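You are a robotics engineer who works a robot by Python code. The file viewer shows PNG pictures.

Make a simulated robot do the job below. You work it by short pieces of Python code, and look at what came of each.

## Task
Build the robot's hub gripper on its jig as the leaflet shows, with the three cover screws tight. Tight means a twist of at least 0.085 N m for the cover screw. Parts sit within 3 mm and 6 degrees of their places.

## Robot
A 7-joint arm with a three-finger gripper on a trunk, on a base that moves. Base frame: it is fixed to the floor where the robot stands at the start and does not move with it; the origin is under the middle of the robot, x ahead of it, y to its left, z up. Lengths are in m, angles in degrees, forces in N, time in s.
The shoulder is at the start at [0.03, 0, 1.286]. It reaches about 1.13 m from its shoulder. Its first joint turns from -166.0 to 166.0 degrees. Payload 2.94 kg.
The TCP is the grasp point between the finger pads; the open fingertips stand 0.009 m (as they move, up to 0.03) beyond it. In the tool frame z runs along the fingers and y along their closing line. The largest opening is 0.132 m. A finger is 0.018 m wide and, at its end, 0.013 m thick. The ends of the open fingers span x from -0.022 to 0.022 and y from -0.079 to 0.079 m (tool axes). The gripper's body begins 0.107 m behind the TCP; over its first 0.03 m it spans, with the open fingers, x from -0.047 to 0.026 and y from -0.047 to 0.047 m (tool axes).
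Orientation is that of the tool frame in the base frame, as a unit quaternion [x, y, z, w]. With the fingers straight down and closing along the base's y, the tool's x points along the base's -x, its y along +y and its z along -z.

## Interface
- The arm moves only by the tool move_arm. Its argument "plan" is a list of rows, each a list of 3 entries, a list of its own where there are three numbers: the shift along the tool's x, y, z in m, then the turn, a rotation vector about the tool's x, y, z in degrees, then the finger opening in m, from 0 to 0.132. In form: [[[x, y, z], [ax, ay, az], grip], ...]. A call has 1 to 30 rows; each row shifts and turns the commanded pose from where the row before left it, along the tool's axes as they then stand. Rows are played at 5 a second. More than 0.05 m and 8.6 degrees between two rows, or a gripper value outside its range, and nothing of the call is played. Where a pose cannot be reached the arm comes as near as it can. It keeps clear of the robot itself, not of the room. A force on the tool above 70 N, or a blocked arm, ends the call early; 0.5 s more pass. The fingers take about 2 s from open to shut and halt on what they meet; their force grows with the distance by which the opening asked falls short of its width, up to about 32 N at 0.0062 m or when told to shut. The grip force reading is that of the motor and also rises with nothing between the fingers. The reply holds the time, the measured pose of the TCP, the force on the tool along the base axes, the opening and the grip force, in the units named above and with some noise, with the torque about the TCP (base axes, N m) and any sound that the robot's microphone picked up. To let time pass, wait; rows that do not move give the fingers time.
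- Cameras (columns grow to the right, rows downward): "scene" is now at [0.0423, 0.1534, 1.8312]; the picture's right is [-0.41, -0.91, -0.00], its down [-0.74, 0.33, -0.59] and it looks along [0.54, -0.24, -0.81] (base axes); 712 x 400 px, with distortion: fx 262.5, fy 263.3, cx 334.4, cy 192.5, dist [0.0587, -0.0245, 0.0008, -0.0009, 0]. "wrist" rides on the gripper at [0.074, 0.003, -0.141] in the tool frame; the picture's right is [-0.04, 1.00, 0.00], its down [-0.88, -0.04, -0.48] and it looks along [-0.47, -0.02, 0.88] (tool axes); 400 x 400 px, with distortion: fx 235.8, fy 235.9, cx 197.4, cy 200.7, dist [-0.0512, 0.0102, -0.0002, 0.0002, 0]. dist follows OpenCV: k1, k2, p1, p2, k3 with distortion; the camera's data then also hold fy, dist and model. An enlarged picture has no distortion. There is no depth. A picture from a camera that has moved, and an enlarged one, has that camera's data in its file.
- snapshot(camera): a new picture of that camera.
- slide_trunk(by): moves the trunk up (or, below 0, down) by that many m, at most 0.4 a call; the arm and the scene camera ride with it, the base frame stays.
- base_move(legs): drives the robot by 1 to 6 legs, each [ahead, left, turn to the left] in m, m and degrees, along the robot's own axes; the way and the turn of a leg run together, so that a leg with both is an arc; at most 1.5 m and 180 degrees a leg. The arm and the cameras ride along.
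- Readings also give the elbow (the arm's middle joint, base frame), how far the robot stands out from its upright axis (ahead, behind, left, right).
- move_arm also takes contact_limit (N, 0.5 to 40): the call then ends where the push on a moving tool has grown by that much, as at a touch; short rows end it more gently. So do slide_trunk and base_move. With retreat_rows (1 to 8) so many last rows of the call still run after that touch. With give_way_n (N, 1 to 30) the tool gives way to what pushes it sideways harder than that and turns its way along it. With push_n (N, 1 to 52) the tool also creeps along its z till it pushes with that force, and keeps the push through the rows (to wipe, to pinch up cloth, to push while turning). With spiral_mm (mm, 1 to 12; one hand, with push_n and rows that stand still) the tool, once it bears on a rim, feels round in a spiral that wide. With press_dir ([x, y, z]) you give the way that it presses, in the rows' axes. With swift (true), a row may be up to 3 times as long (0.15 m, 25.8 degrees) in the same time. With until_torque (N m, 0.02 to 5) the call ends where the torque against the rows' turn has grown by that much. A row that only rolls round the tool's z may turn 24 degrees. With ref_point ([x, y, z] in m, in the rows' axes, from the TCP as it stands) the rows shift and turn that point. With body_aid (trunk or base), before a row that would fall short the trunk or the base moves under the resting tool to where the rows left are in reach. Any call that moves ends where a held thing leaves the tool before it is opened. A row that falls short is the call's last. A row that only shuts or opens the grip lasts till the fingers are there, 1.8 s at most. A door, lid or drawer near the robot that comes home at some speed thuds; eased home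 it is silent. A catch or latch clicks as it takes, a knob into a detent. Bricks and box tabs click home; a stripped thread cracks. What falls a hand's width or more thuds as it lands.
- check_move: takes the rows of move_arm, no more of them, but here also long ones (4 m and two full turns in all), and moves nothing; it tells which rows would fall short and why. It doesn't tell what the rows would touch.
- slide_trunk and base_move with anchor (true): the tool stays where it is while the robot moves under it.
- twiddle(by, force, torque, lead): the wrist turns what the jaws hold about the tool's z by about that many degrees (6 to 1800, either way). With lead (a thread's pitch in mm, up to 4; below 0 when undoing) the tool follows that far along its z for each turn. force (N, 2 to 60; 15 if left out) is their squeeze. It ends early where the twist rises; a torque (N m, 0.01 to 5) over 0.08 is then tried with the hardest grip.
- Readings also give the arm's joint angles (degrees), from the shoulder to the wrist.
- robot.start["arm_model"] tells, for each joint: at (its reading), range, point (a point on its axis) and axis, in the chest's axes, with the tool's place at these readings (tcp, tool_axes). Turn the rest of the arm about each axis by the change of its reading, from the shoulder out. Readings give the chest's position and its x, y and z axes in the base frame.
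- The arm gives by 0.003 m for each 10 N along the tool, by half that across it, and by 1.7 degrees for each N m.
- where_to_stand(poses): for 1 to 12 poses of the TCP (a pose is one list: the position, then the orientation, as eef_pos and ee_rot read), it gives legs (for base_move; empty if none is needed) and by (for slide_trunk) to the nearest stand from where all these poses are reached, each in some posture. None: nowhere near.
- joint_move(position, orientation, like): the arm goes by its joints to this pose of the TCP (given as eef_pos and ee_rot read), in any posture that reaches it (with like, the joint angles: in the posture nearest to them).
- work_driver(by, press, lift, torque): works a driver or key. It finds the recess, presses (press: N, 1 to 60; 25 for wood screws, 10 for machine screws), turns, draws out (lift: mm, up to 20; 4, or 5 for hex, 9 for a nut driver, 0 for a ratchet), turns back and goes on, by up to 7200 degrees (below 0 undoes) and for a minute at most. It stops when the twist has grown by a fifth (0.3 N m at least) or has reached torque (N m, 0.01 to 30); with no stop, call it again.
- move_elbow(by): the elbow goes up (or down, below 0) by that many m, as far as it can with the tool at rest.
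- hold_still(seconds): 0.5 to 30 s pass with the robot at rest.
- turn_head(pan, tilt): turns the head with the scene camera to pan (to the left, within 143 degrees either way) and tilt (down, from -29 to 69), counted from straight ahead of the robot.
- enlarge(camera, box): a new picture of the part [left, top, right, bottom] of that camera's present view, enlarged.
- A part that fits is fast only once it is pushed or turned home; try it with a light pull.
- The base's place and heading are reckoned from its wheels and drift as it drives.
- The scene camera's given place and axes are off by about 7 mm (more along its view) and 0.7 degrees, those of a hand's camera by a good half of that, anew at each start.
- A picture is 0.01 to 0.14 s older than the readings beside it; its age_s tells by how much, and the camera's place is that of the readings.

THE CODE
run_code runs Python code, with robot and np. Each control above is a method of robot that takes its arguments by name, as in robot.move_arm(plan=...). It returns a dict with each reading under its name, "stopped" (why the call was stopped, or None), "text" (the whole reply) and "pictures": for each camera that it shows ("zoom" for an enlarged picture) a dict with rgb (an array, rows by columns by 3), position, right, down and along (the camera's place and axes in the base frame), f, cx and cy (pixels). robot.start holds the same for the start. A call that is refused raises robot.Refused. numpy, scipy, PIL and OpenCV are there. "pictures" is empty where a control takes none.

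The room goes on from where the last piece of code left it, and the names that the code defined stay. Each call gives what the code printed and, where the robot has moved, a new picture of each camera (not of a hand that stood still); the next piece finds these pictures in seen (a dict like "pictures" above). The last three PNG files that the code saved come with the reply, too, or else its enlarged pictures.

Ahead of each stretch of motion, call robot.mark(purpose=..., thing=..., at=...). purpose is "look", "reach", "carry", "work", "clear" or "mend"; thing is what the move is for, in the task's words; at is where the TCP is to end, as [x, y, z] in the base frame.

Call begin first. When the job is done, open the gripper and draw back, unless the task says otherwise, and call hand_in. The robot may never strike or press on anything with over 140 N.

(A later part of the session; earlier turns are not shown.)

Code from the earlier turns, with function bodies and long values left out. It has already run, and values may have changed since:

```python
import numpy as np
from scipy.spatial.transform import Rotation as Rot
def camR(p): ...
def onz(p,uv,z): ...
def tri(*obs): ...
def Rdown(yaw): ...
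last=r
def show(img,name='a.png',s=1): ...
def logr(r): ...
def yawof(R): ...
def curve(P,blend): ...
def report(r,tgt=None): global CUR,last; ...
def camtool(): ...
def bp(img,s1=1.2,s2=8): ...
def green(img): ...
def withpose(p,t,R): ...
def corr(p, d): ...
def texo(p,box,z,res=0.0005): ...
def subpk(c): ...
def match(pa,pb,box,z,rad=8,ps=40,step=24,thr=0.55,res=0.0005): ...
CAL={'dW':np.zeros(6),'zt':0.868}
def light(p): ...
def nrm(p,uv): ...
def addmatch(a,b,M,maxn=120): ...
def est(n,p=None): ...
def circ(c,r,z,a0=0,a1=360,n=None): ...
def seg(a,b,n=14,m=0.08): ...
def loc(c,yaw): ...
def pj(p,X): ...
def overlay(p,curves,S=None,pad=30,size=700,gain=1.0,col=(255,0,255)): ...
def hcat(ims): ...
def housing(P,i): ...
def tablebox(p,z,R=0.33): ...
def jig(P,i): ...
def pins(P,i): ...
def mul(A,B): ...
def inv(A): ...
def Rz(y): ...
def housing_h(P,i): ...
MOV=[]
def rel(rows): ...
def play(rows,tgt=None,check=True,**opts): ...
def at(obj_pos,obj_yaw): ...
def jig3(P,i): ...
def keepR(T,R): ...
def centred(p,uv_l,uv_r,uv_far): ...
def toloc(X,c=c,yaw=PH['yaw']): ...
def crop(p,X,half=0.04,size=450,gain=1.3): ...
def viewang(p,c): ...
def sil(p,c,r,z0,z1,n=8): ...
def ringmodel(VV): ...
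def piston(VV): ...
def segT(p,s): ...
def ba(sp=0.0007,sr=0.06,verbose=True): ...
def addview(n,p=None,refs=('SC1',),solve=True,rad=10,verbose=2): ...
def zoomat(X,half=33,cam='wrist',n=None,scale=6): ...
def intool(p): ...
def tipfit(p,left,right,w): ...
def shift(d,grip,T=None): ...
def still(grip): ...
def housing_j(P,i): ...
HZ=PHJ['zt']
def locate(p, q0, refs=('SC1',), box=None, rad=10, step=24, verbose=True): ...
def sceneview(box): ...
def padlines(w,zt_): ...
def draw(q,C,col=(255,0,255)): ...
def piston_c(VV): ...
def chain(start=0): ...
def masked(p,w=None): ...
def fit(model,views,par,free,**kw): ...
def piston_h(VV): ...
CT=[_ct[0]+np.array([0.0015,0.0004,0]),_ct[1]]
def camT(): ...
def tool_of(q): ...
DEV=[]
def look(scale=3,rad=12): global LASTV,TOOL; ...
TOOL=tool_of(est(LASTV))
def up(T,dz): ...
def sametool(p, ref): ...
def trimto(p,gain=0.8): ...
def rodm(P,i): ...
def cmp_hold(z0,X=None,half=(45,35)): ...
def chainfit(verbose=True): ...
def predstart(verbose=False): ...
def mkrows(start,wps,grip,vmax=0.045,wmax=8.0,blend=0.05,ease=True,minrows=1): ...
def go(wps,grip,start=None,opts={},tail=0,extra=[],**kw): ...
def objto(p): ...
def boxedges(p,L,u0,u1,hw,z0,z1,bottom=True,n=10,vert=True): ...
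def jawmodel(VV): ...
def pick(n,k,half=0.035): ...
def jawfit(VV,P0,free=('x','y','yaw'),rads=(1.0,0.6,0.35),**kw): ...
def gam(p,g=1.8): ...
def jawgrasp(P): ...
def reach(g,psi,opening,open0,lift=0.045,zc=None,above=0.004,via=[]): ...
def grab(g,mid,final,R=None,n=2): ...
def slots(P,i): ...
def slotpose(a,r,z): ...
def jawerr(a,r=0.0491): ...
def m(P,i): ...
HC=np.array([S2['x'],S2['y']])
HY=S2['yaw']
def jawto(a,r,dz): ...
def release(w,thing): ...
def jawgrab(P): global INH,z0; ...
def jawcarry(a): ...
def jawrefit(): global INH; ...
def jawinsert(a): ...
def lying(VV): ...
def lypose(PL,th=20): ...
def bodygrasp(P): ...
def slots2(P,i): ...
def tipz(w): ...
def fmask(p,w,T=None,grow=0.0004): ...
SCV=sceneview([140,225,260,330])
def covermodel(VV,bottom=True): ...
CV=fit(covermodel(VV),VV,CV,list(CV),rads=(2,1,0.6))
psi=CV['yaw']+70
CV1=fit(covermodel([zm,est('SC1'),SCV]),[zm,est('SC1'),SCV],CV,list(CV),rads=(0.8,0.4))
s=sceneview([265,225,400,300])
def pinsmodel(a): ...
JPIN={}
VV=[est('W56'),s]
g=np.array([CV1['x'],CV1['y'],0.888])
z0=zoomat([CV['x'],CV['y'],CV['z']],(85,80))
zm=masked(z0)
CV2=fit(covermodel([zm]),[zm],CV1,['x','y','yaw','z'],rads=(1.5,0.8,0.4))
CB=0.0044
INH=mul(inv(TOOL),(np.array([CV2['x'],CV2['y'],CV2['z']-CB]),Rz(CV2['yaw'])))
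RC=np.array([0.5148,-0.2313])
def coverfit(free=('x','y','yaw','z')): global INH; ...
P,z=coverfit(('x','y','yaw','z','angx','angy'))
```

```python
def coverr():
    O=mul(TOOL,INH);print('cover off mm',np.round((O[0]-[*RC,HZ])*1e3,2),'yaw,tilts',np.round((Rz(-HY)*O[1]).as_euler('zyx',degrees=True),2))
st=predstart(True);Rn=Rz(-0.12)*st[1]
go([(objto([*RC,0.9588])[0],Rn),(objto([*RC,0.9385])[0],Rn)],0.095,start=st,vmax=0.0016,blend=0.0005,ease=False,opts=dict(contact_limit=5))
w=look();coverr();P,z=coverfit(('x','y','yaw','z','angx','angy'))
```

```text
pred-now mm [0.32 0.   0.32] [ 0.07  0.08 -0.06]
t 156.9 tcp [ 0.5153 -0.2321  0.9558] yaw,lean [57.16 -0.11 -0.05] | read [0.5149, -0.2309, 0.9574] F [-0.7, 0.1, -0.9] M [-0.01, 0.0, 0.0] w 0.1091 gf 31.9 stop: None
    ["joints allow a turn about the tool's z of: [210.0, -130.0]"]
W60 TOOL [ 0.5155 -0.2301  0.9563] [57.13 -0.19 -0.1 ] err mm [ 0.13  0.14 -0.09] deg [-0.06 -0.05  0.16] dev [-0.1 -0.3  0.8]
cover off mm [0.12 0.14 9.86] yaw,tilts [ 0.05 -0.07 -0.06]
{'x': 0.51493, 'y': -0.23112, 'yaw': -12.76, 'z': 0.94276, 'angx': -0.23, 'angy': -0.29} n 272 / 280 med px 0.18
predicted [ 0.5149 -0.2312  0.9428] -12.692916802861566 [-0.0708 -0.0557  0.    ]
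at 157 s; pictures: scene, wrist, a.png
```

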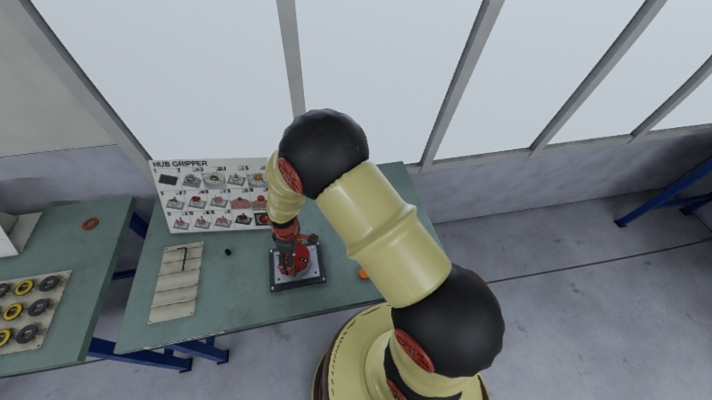

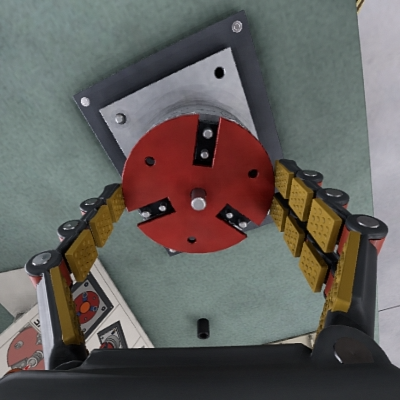

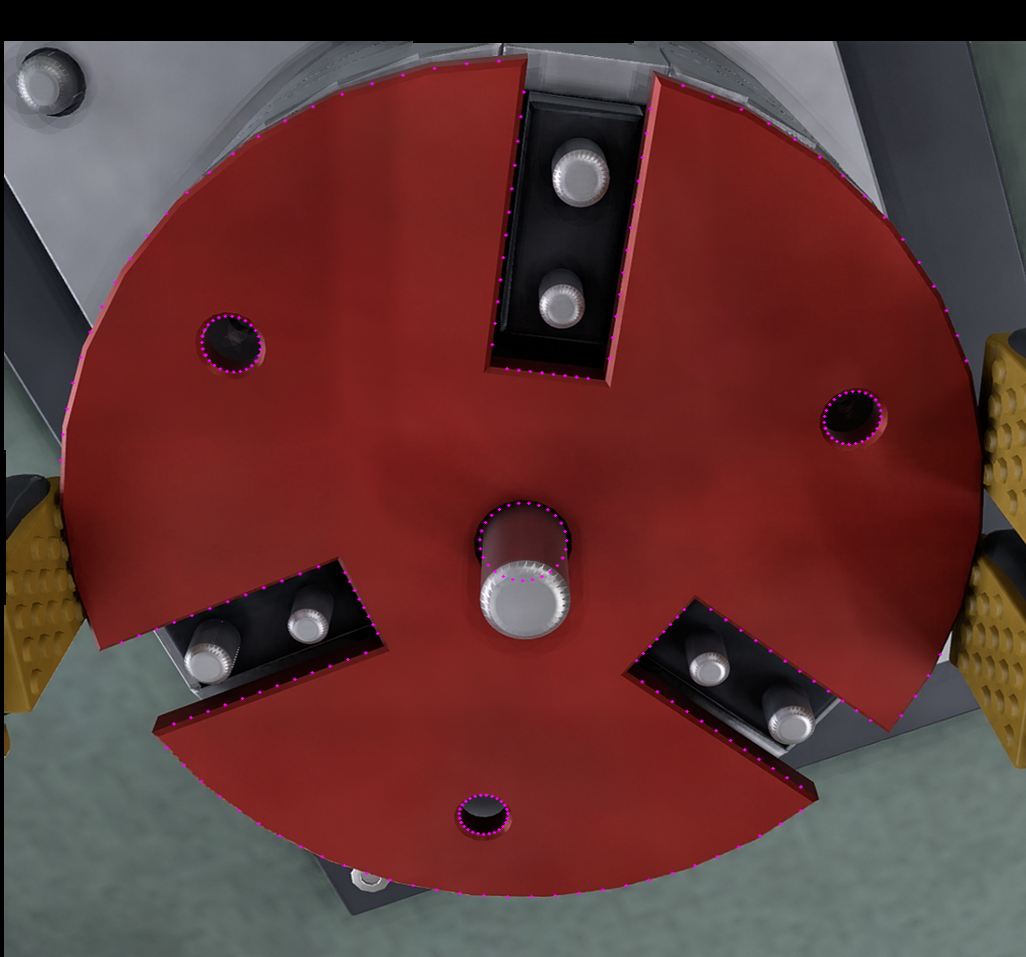

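```python
go([objto([*RC,HZ-0.001])],0.095,vmax=0.0012,ease=False,opts=dict(contact_limit=7))
w=look();MOV[-1]['loaded']=True;coverr();P,z=coverfit(('x','y','yaw','z','angx','angy'))
```

```text
pred-now mm [ 0.01 -0.02  0.04] [ 0.06  0.04 -0.15]
t 159.7 tcp [ 0.5158 -0.2319  0.9483] yaw,lean [57.08 -0.09 -0.21] | read [0.5148, -0.2322, 0.9487] F [1.3, -0.2, -0.4] M [0.02, -0.01, 0.0] w 0.1091 gf 31.6 stop: stopped in row 10: the force on the tool changed by as much as was asked; the commanded pose now lies on the row's line, as far along as the tool got
    ["joints allow a turn about the tool's z of: [210.0, -130.0]", "stopped in row 10: the force on the tool changed by as much as was asked; the commanded pose now lies on the row's line, as far along as the tool got"]
W61 TOOL [ 0.5151 -0.2305  0.9483] [57.12 -0.18 -0.06] err mm [-0.27 -0.24  2.89] deg [-0.02 -0.05  0.15] dev [-0.9 -1.4  0. ]
cover off mm [-0.27 -0.23  1.89] yaw,tilts [ 0.05 -0.07 -0.02]
{'x': 0.51447, 'y': -0.23161, 'yaw': -12.77, 'z': 0.93457, 'angx': 0.19, 'angy': -0.5} n 256 / 275 med px 0.69
predicted [ 0.5145 -0.2315  0.9348] -12.694564756046672 [-0.0318 -0.0638  0.    ]
at 160 s; pictures: scene, wrist, a.png
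```

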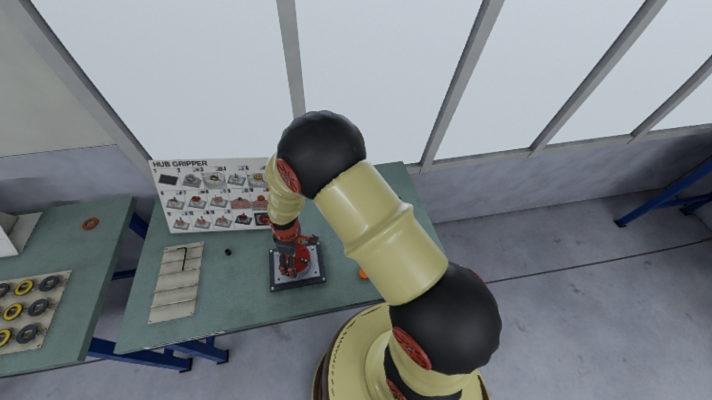

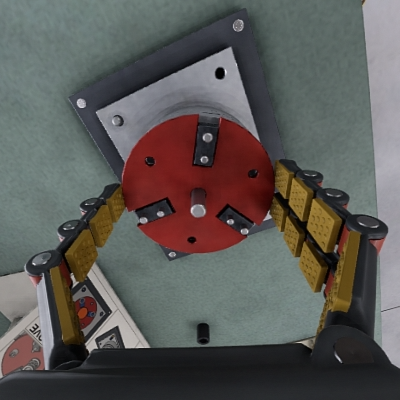

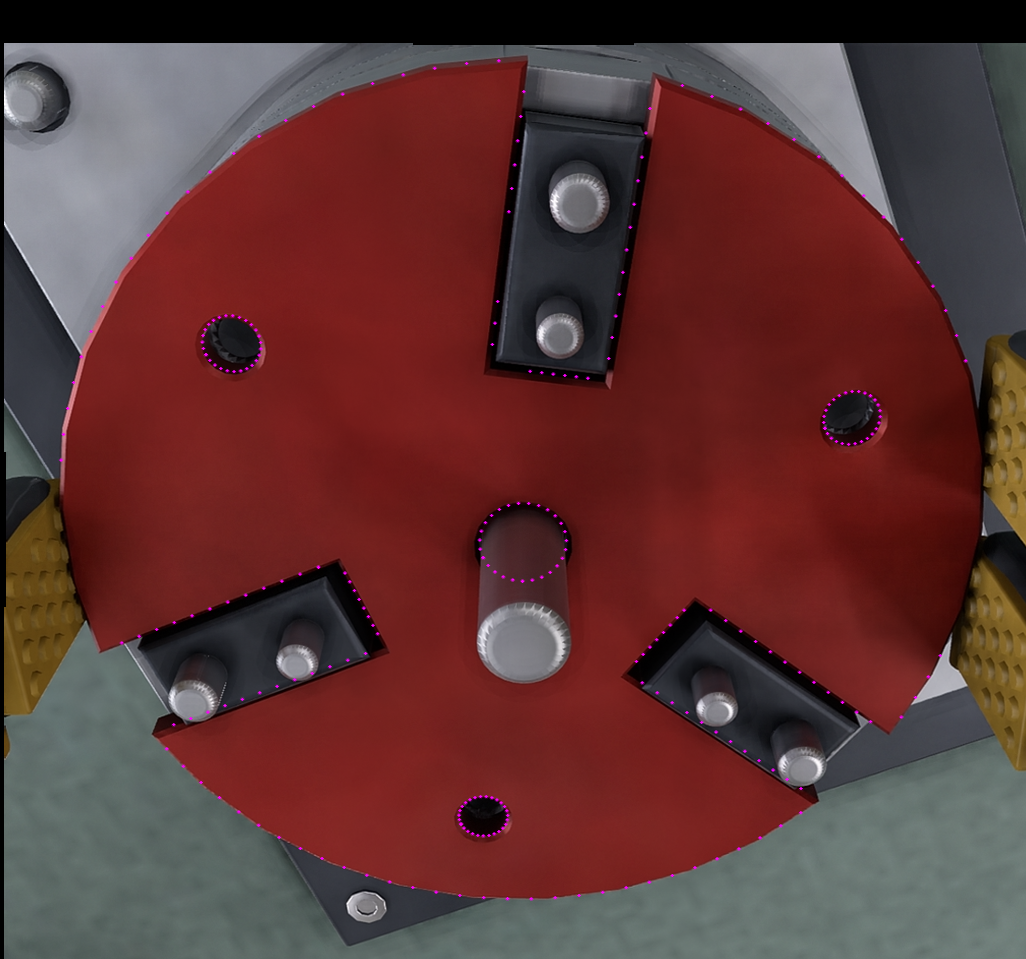

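```python
release(0.118,'red cover');w=look()
z=zoomat([*RC,HZ+0.005],(85,80));zm=masked(z)
def cov2(P,i):
    c=(P['x'],P['y']);C=[]
    for a in(0,120,240): C+=[circ(c,P['R'],P['z'],P['yaw']+a+10,P['yaw']+a+110,30),circ(loc(c,P['yaw']+a+60)(P['rs'],0),P['rh'],P['z'])]
    return C
CVF=fit(cov2,[zm],dict(CV2,x=RC[0],y=RC[1],z=0.9335,yaw=HY),['x','y','yaw','z'],rads=(1,0.6,0.3));show(overlay(gam(zm,1.4),fit.curves(0),S=1.0,pad=60),'a.png')
zt=CAL['zt'];SCR=[onz(est('SC1'),uv,zt+0.02) for uv in[(1230,366),(1283,358),(1336,350)]];print(SCR)
show(np.vstack([hcat([crop(est(n),SCR[k],0.02,380,1.3)['rgb'] for n in ns]) for k,ns in((0,('SC1','W5','W40','W47')),(2,('SC1','W5','W35','W47')))]),'b.png')
```

```text
t 160.6 tcp [ 0.5157 -0.2322  0.948 ] yaw,lean [57.1  -0.12 -0.26] | read [0.5147, -0.2324, 0.9484] F [-0.4, 0.0, 0.3] M [-0.02, -0.01, -0.01] w 0.1176 gf 0.0 stop: None
    ['mean force: [0.18, 0.09, 0.0]', "joints allow a turn about the tool's z of: [210.0, -130.0]"]
W62 TOOL [ 0.515  -0.2308  0.948 ] [57.14 -0.15 -0.11]  dev [-1.1 -1.3 -0. ]
{'x': 0.51435, 'y': -0.23105, 'yaw': -12.7, 'z': 0.93395} n 173 / 174 med px 0.39
[array([ 0.6657, -0.46  ,  0.8786]), array([ 0.657 , -0.4988,  0.8786]), array([ 0.6481, -0.5378,  0.8786])]
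at 161 s; pictures: scene, wrist, a.png, b.png
```

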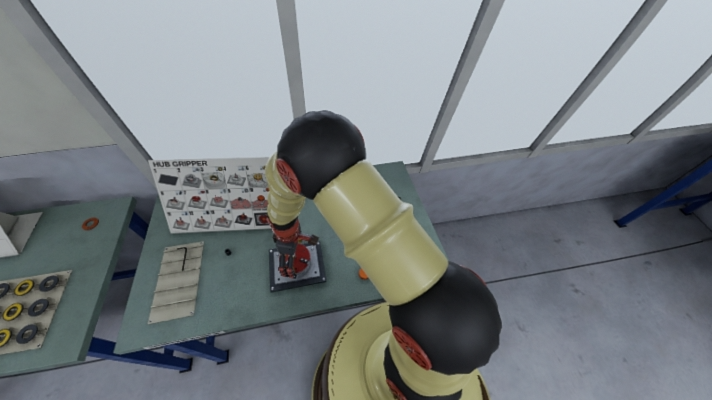

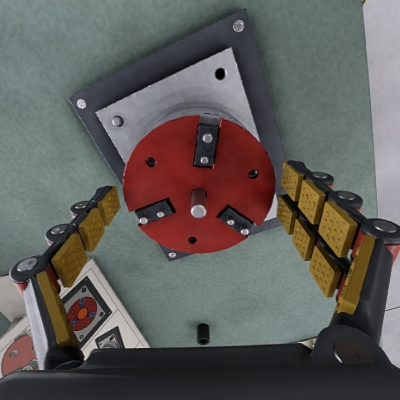

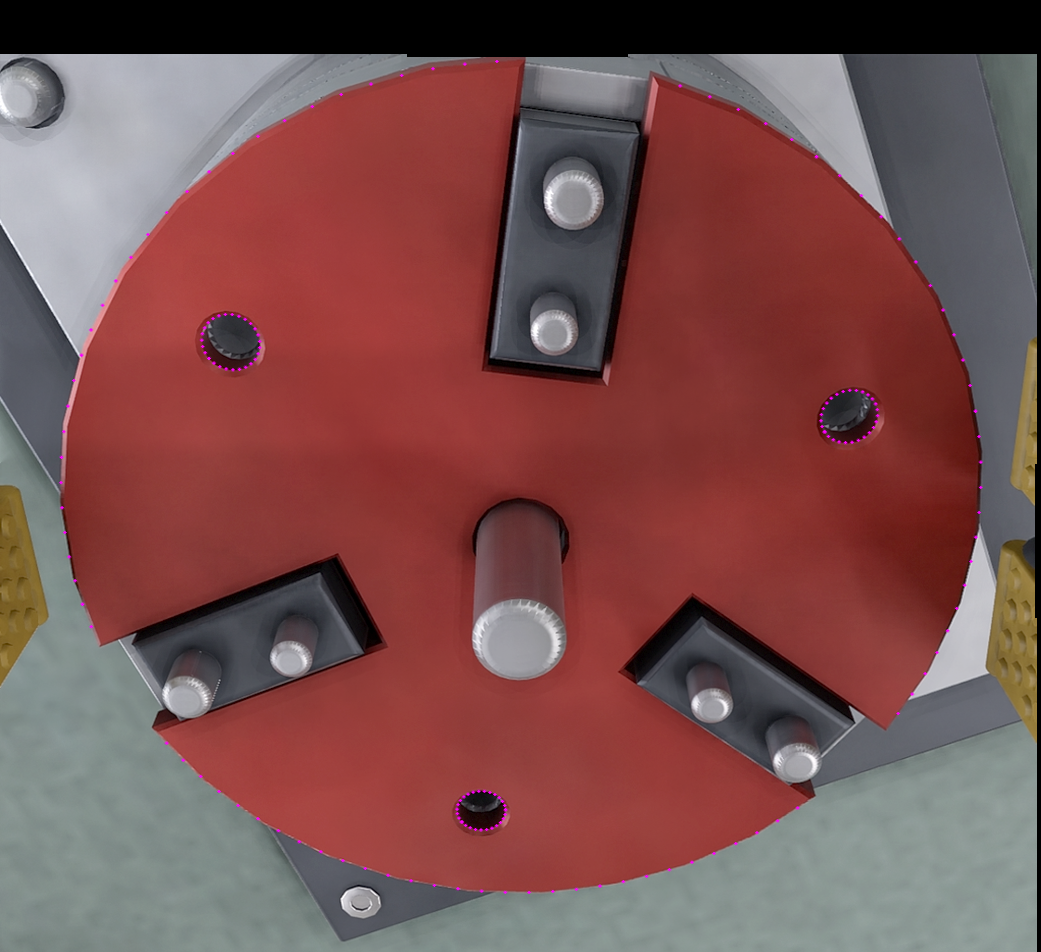

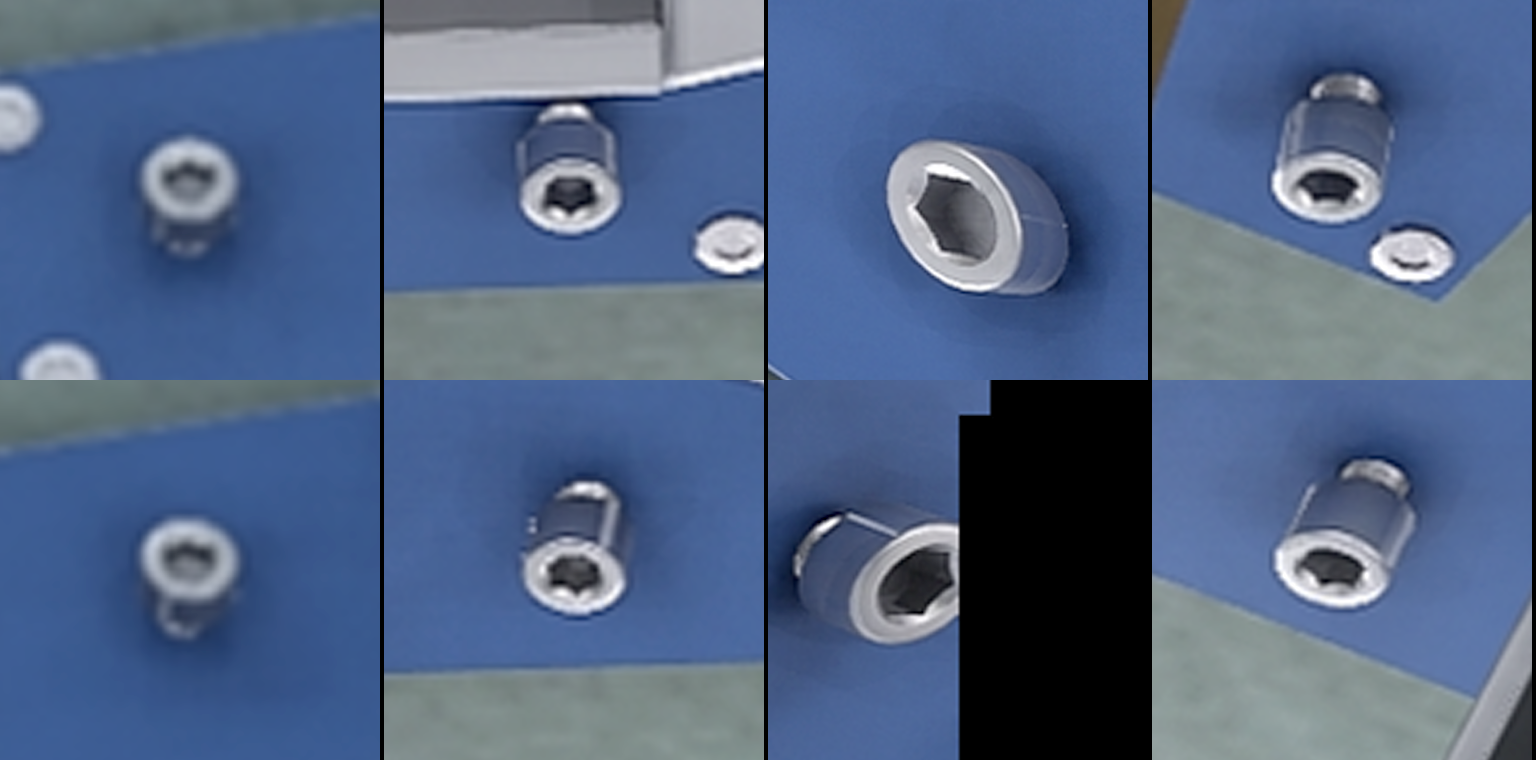

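```python
def headmodel(VV):
    def m(P,i):
        c=(P['x'],P['y']);a=viewang(VV[i],c)
        return [circ(c,P['R']-0.0002,P['z']-0.0002,a+85,a+275,20),circ(c,P['R'],P['z']-P['h'],a-60,a+60,12)]+sil(VV[i],c,P['R'],P['z']-P['h']+0.001,P['z']-0.001,5)
    return m
obs={0:[('SC1',(189,180)),('W5',(186,198)),('W40',(186,214)),('W47',(177,186))],2:[('SC1',(189,180)),('W5',(190,196)),('W47',(181,189))]}
SC={}
for k,o in obs.items():
    X,e=tri(*[(crop(est(n),SCR[k],0.02,380,1.3),uv) for n,uv in o]);print(k,X,e);SC[k]=X
SC[1]=(SC[0]+SC[2])/2;ims=[]
for k,ns in((0,('SC1','W5','W40','W47')),(1,('SC1','W5','W47','W51')),(2,('SC1','W5','W47','W24'))):
    VV=[crop(est(n),SC[k],0.02,200,1.3) for n in ns]
    P=fit(headmodel(VV),VV,dict(x=SC[k][0],y=SC[k][1],z=SC[k][2],R=0.005,h=0.006),['x','y','z','R','h'],rads=(0.8,0.4));SC[k]=P
    ims.append(hcat([overlay(p,fit.curves(i),size=300,pad=25) if len(fit.curves(i)) else np.zeros((10,10,3),np.uint8) for i,p in enumerate(VV)]))
W_=max(i.shape[1] for i in ims);show(np.vstack([np.pad(i,((0,0),(0,W_-i.shape[1]),(0,0))) for i in ims]),'a.png')
print('shank foot',tri((crop(est('W47'),SCR[0],0.02,380),(192,92)),(crop(est('SC1'),SCR[0],0.02,380),(184,232))))
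print('rack screw',tri((crop(est('W47'),SCR[0],0.02,380),(260,254)),(crop(est('SC1'),SCR[0],0.02,380),(6,118))))
FIT=[onz(est('SC1'),uv,zt+0.028) for uv in[(1390,331),(1442,323)]];print(FIT)
show(np.vstack([hcat([crop(est(n),FIT[k]-[0,0,0.008],0.025,380,1.5)['rgb'] for n in ns]) for k,ns in((0,('SC1','W5','W35','W47')),(1,('SC1','W5','W35','W24')))]),'b.png')
```

```text
0 [ 0.6678 -0.4608  0.8773] [0.0001 0.0002 0.0001 0.0001]
2 [ 0.6501 -0.5388  0.8774] [0. 0. 0.]
{'x': 0.668, 'y': -0.46085, 'z': 0.87767, 'R': 0.00492, 'h': 0.0062} n 165 / 168 med px 0.47
{'x': 0.65932, 'y': -0.49997, 'z': 0.87761, 'R': 0.00489, 'h': 0.00629} n 124 / 168 med px 0.41
{'x': 0.65045, 'y': -0.53895, 'z': 0.87767, 'R': 0.00486, 'h': 0.00632} n 141 / 168 med px 0.53
shank foot (array([ 0.6682, -0.4607,  0.8677]), array([0.0004, 0.0004]))
rack screw (array([ 0.6877, -0.4482,  0.8695]), array([0.0001, 0.0001]))
[array([ 0.6431, -0.5792,  0.8866]), array([ 0.6345, -0.6181,  0.8866])]
at 161 s; pictures: a.png, b.png
```

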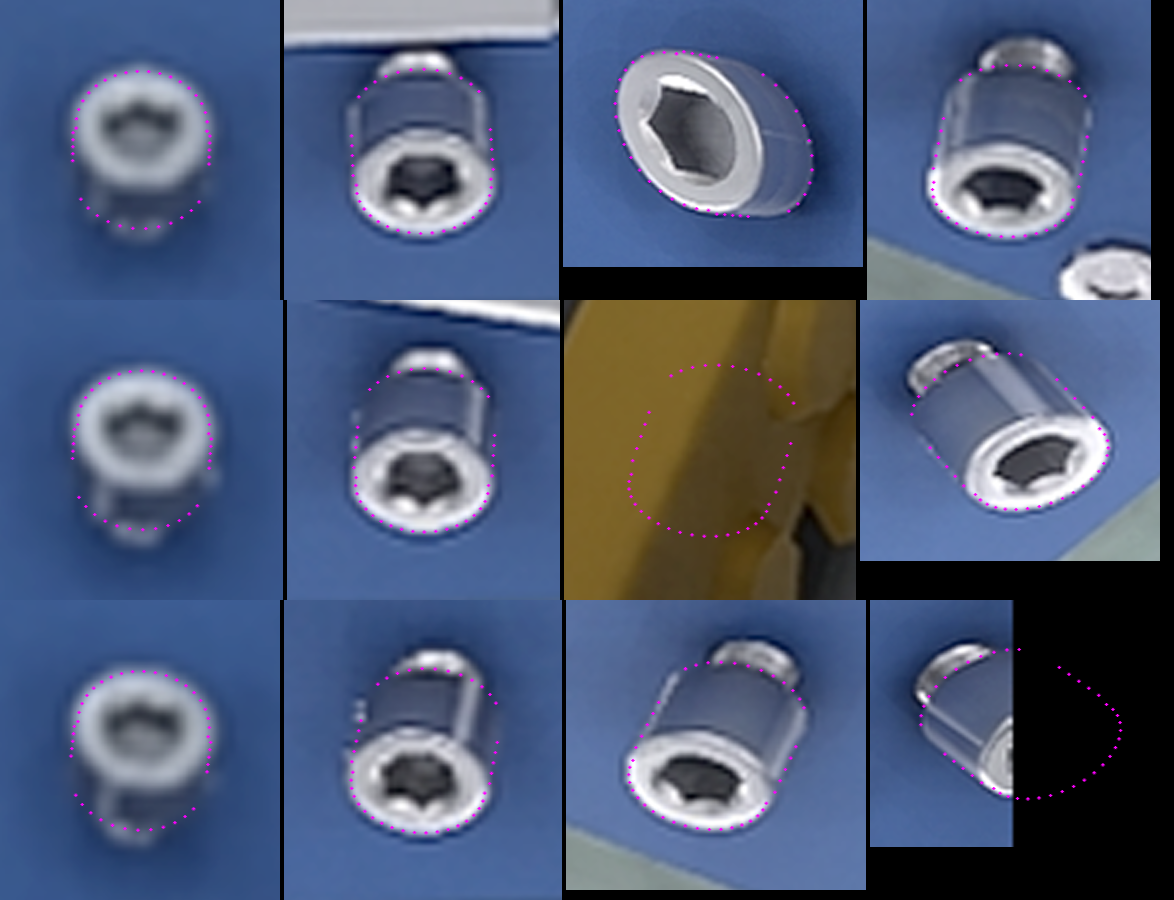

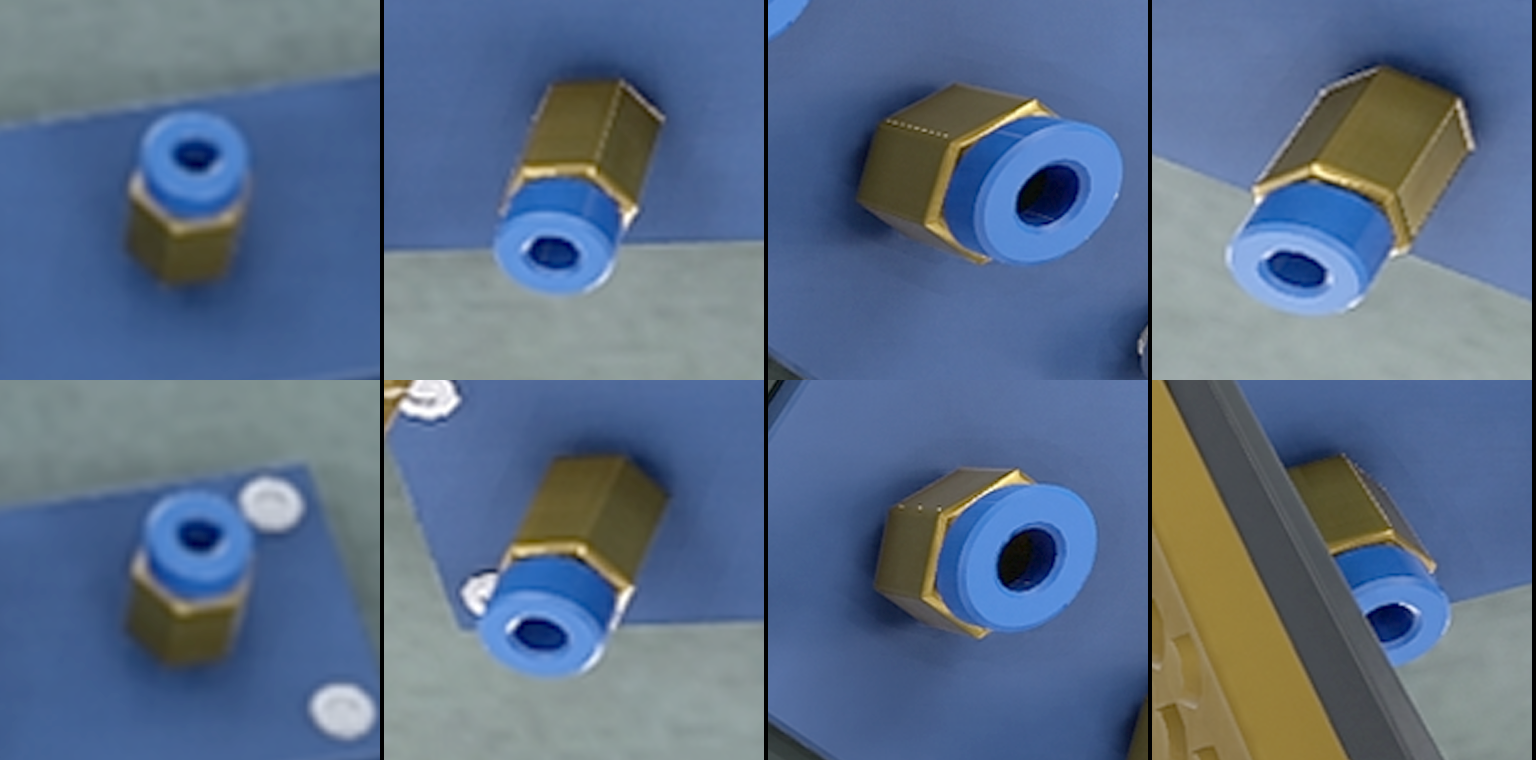

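```python
def screwgrasp(P,R): return np.array([P['x'],P['y'],0.8992])-R.apply([0,0.0011,0])*[1,1,0]
psi=20;g=screwgrasp(SC[0],Rdown(psi))
robot.mark(purpose='reach',thing='cover screw',at=g.tolist())
reach(g,psi,0.02,0.118,lift=0.058,above=0.005)
w=look();z=zoomat([SC[0]['x'],SC[0]['y'],0.875],(25,25));zm=masked(z)
P=fit(headmodel([zm]),[zm],SC[0],['x','y','R'],rads=(0.8,0.4));show(overlay(zm,fit.curves(0),S=2.5,pad=110),'a.png')
```

```text
pred-now mm [0.08 0.09 0.  ] [ 0.06  0.07 -0.15]
t 164.3 tcp [ 0.6685 -0.4635  0.9048] yaw,lean [20.14 -0.09 -0.09] | read [0.6674, -0.4632, 0.9055] F [1.0, -1.1, -0.3] M [-0.01, -0.01, 0.01] w 0.0194 gf 0.0 stop: None
    ["joints allow a turn about the tool's z of: [200.0, -140.0]"]
W63 TOOL [ 0.669  -0.462   0.9051] [20.09 -0.08  0.07] err mm [ 0.62 -0.14  0.93] deg [0.07 0.08 0.09] dev [-0.4 -0.3  0.5]
{'x': 0.66796, 'y': -0.46071, 'R': 0.00493} n 42 / 42 med px 0.24
at 164 s; pictures: scene, wrist, a.png
```

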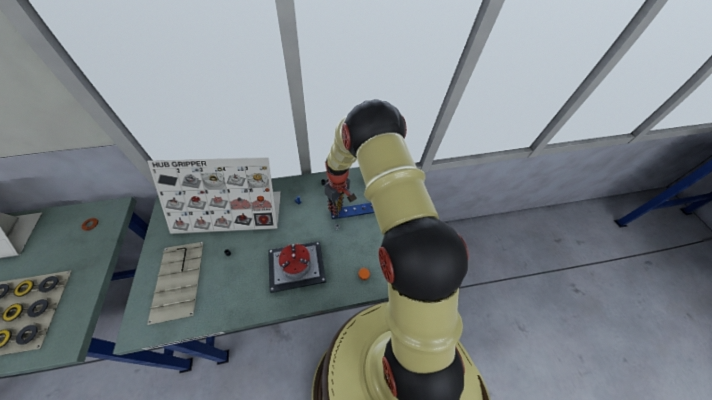

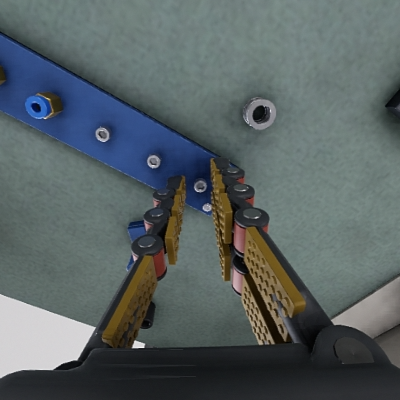

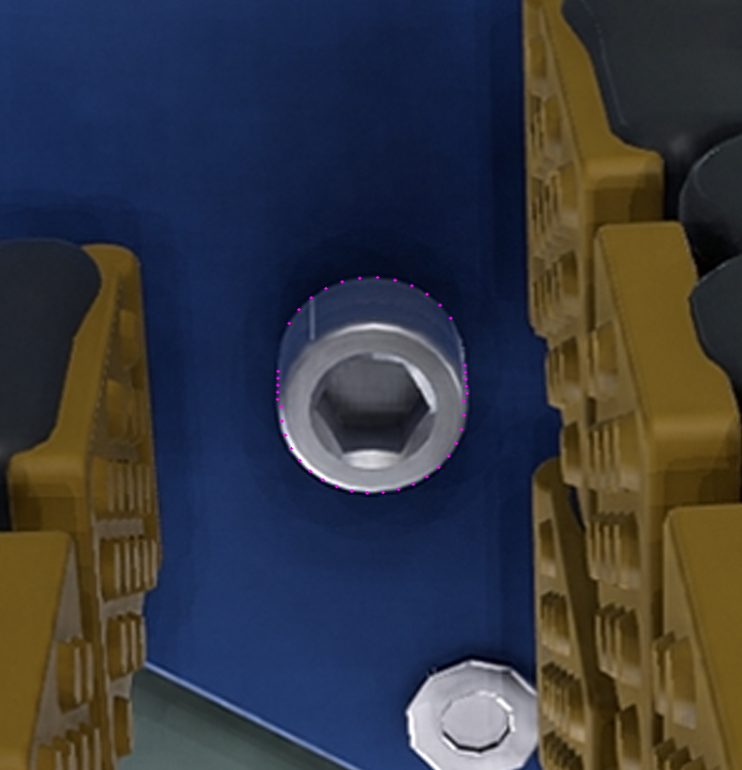

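```python
g=screwgrasp(P,TOOL[1]);st=predstart(True)
play(mkrows(st,[(g,st[1])],0.015,vmax=0.0016,ease=False),(g,st[1]));w=look()
d=g-TOOL[0]
if np.linalg.norm(d[:2])>0.0007 or abs(d[2])>0.0009: grab(g,0.015,0.0,n=1)
else: play([still(0.0)])
w=look();z0=zoomat([SC[0]['x'],SC[0]['y'],0.872],(25,25));zm=masked(z0);show(gam(z0,1.4),'a.png',2.2)
print('screw in tool frame if unmoved',mul(inv(TOOL),(np.array([P['x'],P['y'],P['z']]),Rz(0)))[0])
```

```text
pred-now mm [-0.29  0.17 -0.54] [-0.06 -0.07 -0.08]
t 165.7 tcp [ 0.6681 -0.4612  0.8997] yaw,lean [20.09  0.26 -0.16] | read [0.6665, -0.462, 0.9005] F [0.1, -0.6, -1.4] M [-0.01, 0.0, -0.01] w 0.0152 gf 0.1 stop: None
    ["joints allow a turn about the tool's z of: [200.0, -140.0]"]
W64 TOOL [ 0.669  -0.4609  0.8994] [20.09  0.19 -0.17] err mm [0.63 0.87 0.24] deg [-0.18 -0.19  0.08] dev [ 0.2 -1.1  0. ]
pred-now mm [-0.16 -0.17 -0.06] [ 0.16  0.17 -0.09]
t 167.0 tcp [ 0.6699 -0.4634  0.8984] yaw,lean [20.04  0.11 -0.21] | read [0.6688, -0.464, 0.8994] F [0.5, -0.3, 0.7] M [0.01, 0.0, 0.02] w 0.0067 gf 31.4 stop: None
    ["joints allow a turn about the tool's z of: [200.0, -140.0]"]
W65 TOOL [ 0.6692 -0.462   0.8989] [20.09  0.12 -0.15] err mm [ 0.83 -0.23 -0.3 ] deg [-0.13 -0.11  0.09] dev [-1.5 -0.2  0.6]
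screw in tool frame if unmoved [0.0007 0.0017 0.0212]
at 167 s; pictures: scene, wrist, a.png
```

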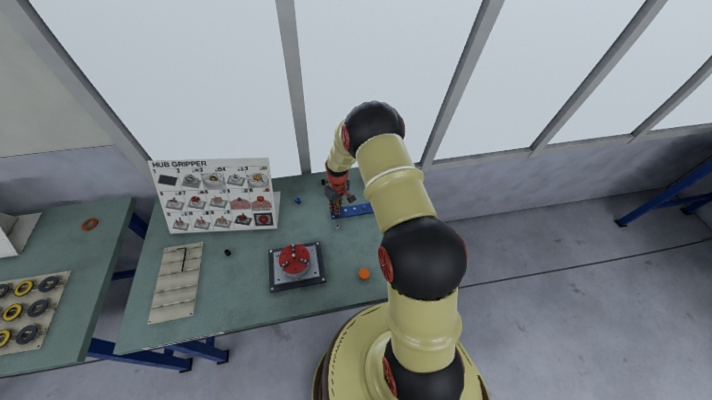

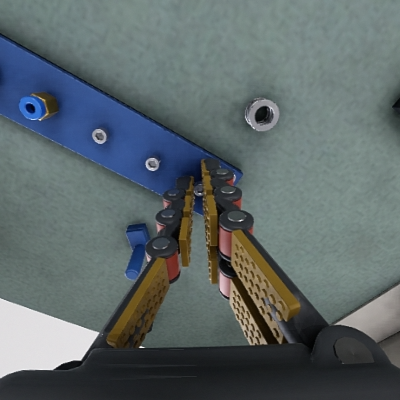

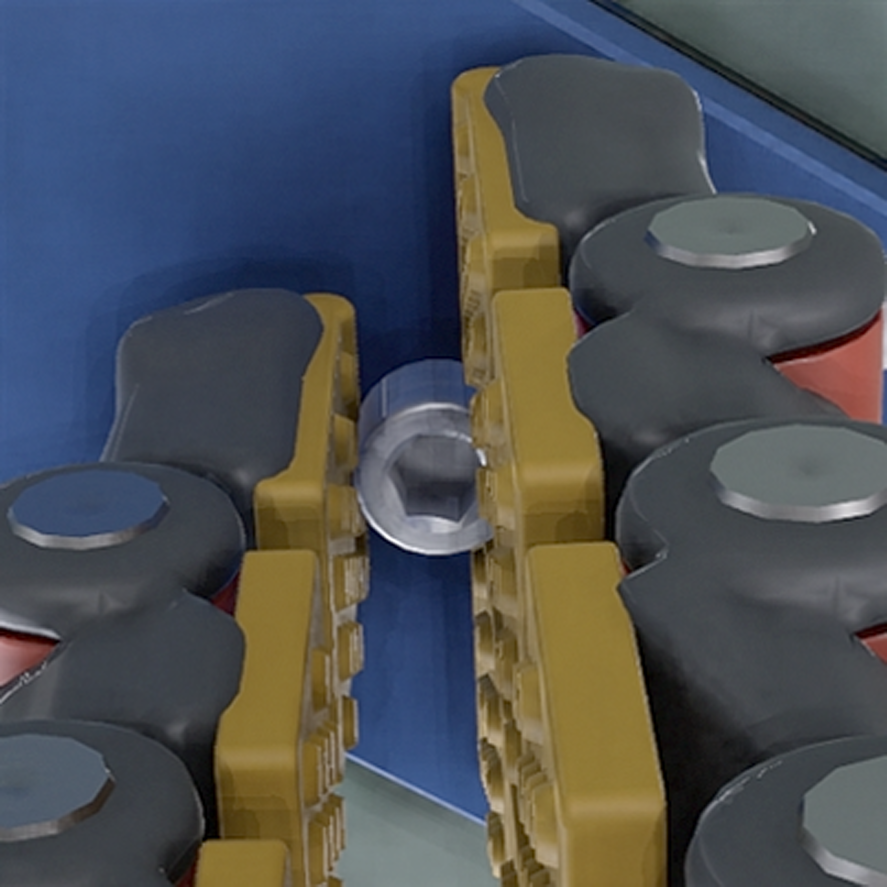

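```python
def holepos(a): return loc(HC,HY+a)(0.041,0)[:2]
def screwtool(a,psi,z,off=(0.0,0.00165)):
    R=Rdown(psi);return (np.r_[holepos(a),z]-R.apply([off[0],off[1],0])*[1,1,0],R)
def screwcarry(a,psi):
    robot.mark(purpose='carry',thing='cover screw',at=screwtool(a,psi,0.966)[0].tolist())
    st=predstart(True);r1=mkrows(st,[(st[0]+[0,0,0.014],st[1])],0.0,vmax=0.005,ease=False);s1=(st[0]+[0,0,0.014],st[1])
    T=screwtool(a,psi,0.979)
    r2=mkrows(s1,[(s1[0]+[-0.01,0.02,0.06],Rot.concatenate([st[1],T[1]]).mean([0.85,0.15])),screwtool(a,psi,1.0),T],0.0,blend=[0.04,0.012],vmax=0.028)
    return play(r1+r2,T)
screwcarry(300,110)
w=look();tip=mul(TOOL,(np.array([0,0.00165,0.032]),Rz(0)))[0];z=zoomat(tip,(25,25));show(gam(z,1.5),'a.png',2.2)
s=sceneview([250,215,400,300]);show(crop(s,tip,0.03,700,1.5),'b.png')
```

```text
pred-now mm [-0.27 -0.    0.06] [ 0.12  0.09 -0.08]
t 172.2 tcp [ 0.5278 -0.2709  0.9782] yaw,lean [109.98  -0.01  -0.14] | read [0.5277, -0.2707, 0.979] F [1.1, -0.7, 0.0] M [-0.02, 0.0, 0.01] w 0.0064 gf 31.4 stop: None
    ["joints allow a turn about the tool's z of: [270.0, -70.0]"]
W66 TOOL [ 0.5271 -0.2695  0.9789] [109.99  -0.06  -0.01] err mm [-1.43  0.26 -0.14] deg [-0.01  0.06 -0.01] dev [ 0.3 -1.8  0.6]
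located n 297 med mm 0.035 shift [-0.56 -0.68 -0.39]
at 172 s; pictures: scene, wrist, a.png, b.png
```

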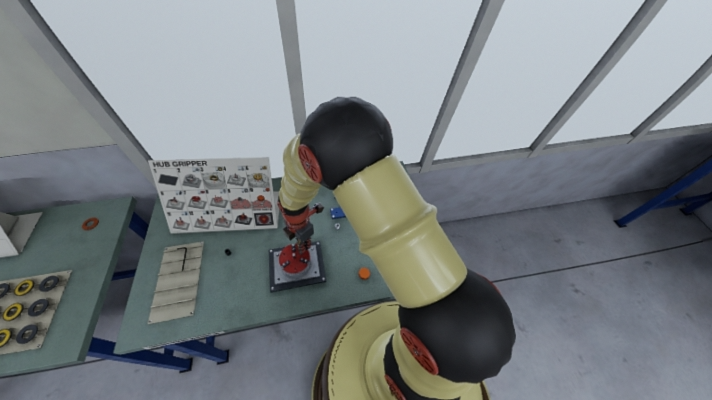

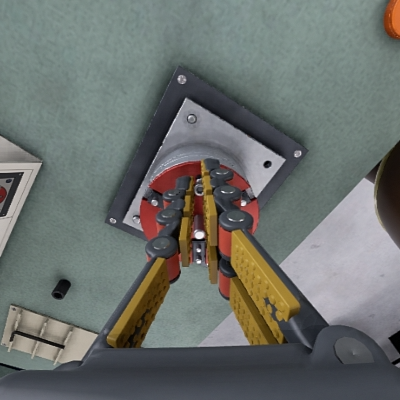

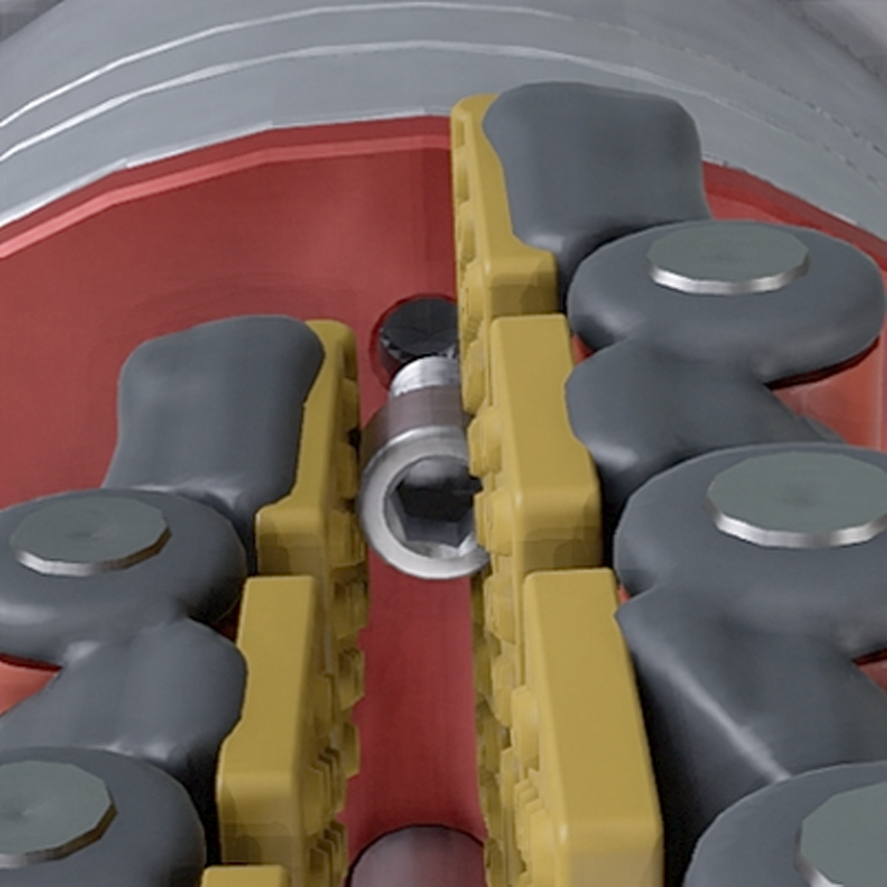

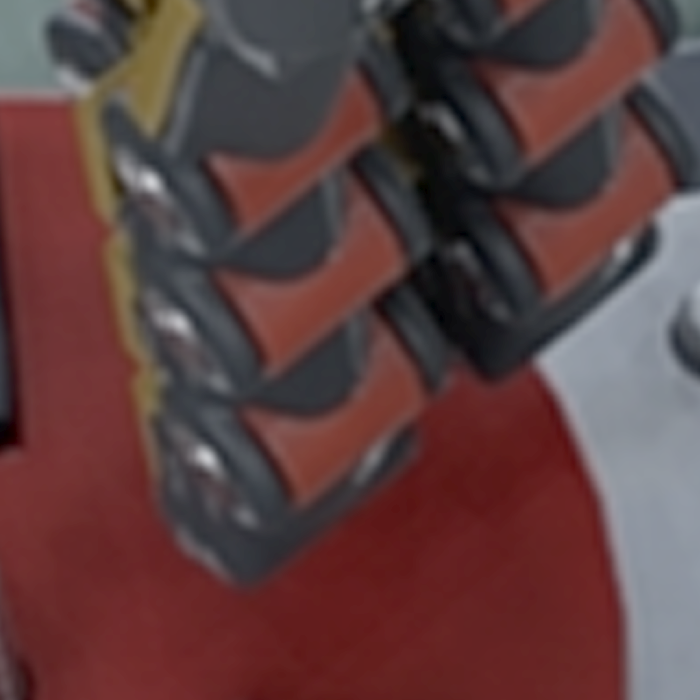

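```python
def screwfit(z,ztop,Lfix=None):
    # fit in a level frame at the present pose
    o=mul(TOOL,(np.array([0,0.0017,ztop]),Rz(0)))[0];zm=dict(z);zm['mask']=fmask(z,last['width']+0.0008,grow=0.0001)
    def m(P,i):
        c=(P['x'],P['y']);a=viewang(z,c);c2=(P['x']+P['dx'],P['y']+P['dy'])
        return [circ(c,0.00475,P['z']-0.0002,a+95,a+265,30),circ(c,0.00495,P['z']-0.0062,a-70,a+70,24),circ(c2,0.0029,P['z']-0.0062-P['L'],a-55,a+55,24)]
    P=dict(x=o[0],y=o[1],z=o[2],L=Lfix or 0.0085,dx=0,dy=0)
    P=fit(m,[zm],P,['x','y']+([] if Lfix else ['L']),rads=(1.0,0.5,0.3));c1=fit.curves(0)
    P2=fit(m,[zm],P,['dx','dy'],rads=(0.6,0.3))
    h=mul(inv(TOOL),(np.array([P['x'],P['y'],P['z']]),Rz(0)))[0];t=mul(inv(TOOL),(np.array([P['x']+P2['dx'],P['y']+P2['dy'],P['z']-0.0062-P['L']]),Rz(0)))[0]
    print('head in tool',np.round(h*1e3,2),'tip in tool',np.round(t*1e3,2));return h,t,fit.curves(0)
hd,tp,C=screwfit(z,0.0212)
def holem(P,i): return [circ((P['x'],P['y']),0.0037,0.9343,viewang(z,HC)-100,viewang(z,HC)+20,20)]
zc=masked(zoomat([*HC,0.934],(70,60)));CVG=fit(cov2,[zc],CVF,['x','y','yaw'],rads=(0.6,0.3))
print('cover hole',loc((CVG['x'],CVG['y']),CVG['yaw']+300)(0.041,0),'thread',holepos(300))
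show(overlay(gam(z,1.5),C+[circ(holepos(300),0.00325,0.9338)],S=5,pad=30),'a.png')
```

```text
{'x': 0.52595, 'y': -0.27062, 'L': 0.0087} n 49 / 49 med px 0.42
{'dx': 0.00019, 'dy': 0.00012} n 49 / 49 med px 0.2
head in tool [ 0.7   1.47 21.2 ] tip in tool [ 0.66  1.23 36.09]
{'x': 0.51421, 'y': -0.23119, 'yaw': -11.79} n 46 / 46 med px 0.48
cover hole [ 0.527  -0.2701  0.    ] thread [ 0.527  -0.2703]
Traceback (most recent call last):
  File "code97", line 17, in <module>
    show(overlay(gam(z,1.5),C+[circ(holepos(300),0.00325,0.9338)],S=5,pad=30),'a.png')
         ~~~~~~~^^^^^^^^^^^^^^^^^^^^^^^^^^^^^^^^^^^^^^^^^^^^^^^^^^^^^^^^^^^^^
  File "code19", line 62, in overlay
    M=np.array([[S,0,-lo[0]*S],[0,S,-lo[1]*S]]);im=cv2.warpAffine(p['rgb'],M,tuple(((hi-lo)*S).astype(int)),flags=cv2.INTER_CUBIC)
                                                   ~~~~~~~~~~~~~~^^^^^^^^^^^^^^^^^^^^^^^^^^^^^^^^^^^^^^^^^^^^^^^^^^^^^^^^^^^^^^^^^
cv2.error: OpenCV(4.12.0) /io/opencv/modules/imgproc/src/imgwarp.cpp:2729: error: (-215:Assertion failed) (M0.type() == CV_32F || M0.type() == CV_64F) && M0.rows == 2 && M0.cols == 3 in function 'warpAffine'
at 172 s; pictures: 1420_zoom.png, 1421_zoom.png, 1422_zoom.png
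```

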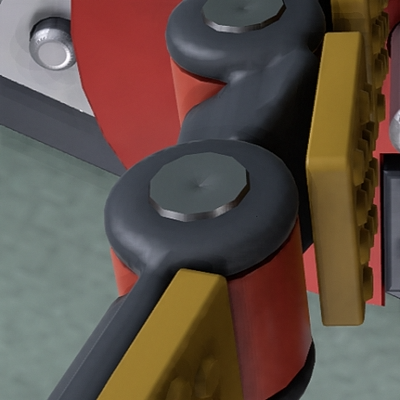

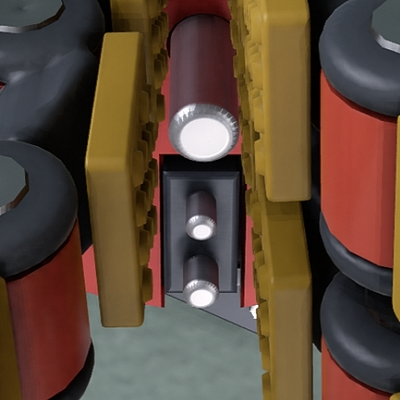

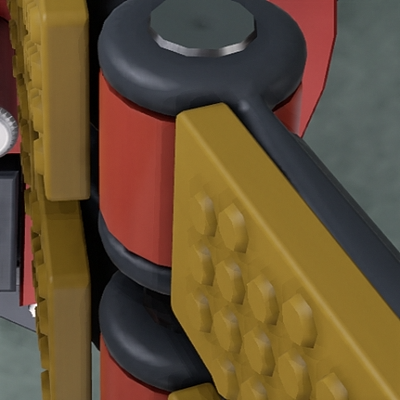

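```python
A=[];b=[]
for q0,d in DEV:
    R=(Rot.from_matrix(camR(q0))*CT[1].inv()).as_matrix();p=q0['position']
    for k in(0,1): A.append(np.r_[np.eye(2)[k],R[k,:2],np.eye(2)[k]*(p[0]-0.5),np.eye(2)[k]*(p[1]+0.25)]);b.append(d[k])
A,b=np.array(A),np.array(b);c=np.linalg.lstsq(A,b,rcond=None)[0];sd=np.sqrt(np.diag(np.linalg.inv(A.T@A)))*np.std(A@c-b)
print('extra cam offset mm',c[2:4]*1e3,'+-',sd[2:4]*1e3,'-> roll axis in my tool frame',(np.array([0.0015,0.0004])-c[2:4])*1e3)
def holefit(z,a):
    zm=dict(z);zm['mask']=fmask(z,last['width']+0.0008,grow=0.0001);va=viewang(z,HC)
    return fit(lambda P,i:[circ((P['x'],P['y']),0.00325,0.9338,va-115,va+30,30)],[zm],dict(x=holepos(a)[0],y=holepos(a)[1]),['x','y'],rads=(0.4,0.25))
Ph=holefit(z,300);print(holepos(300))
show(overlay(gam(z,1.5),C+fit.curves(0),S=5.0,pad=30),'a.png')
```

```text
extra cam offset mm [0.4262 0.6659] +- [0.1188 0.1167] -> roll axis in my tool frame [ 1.0738 -0.2659]
{'x': 0.52676, 'y': -0.27045} n 19 / 19 med px 0.37
[ 0.527  -0.2703]
at 172 s; pictures: a.png
```

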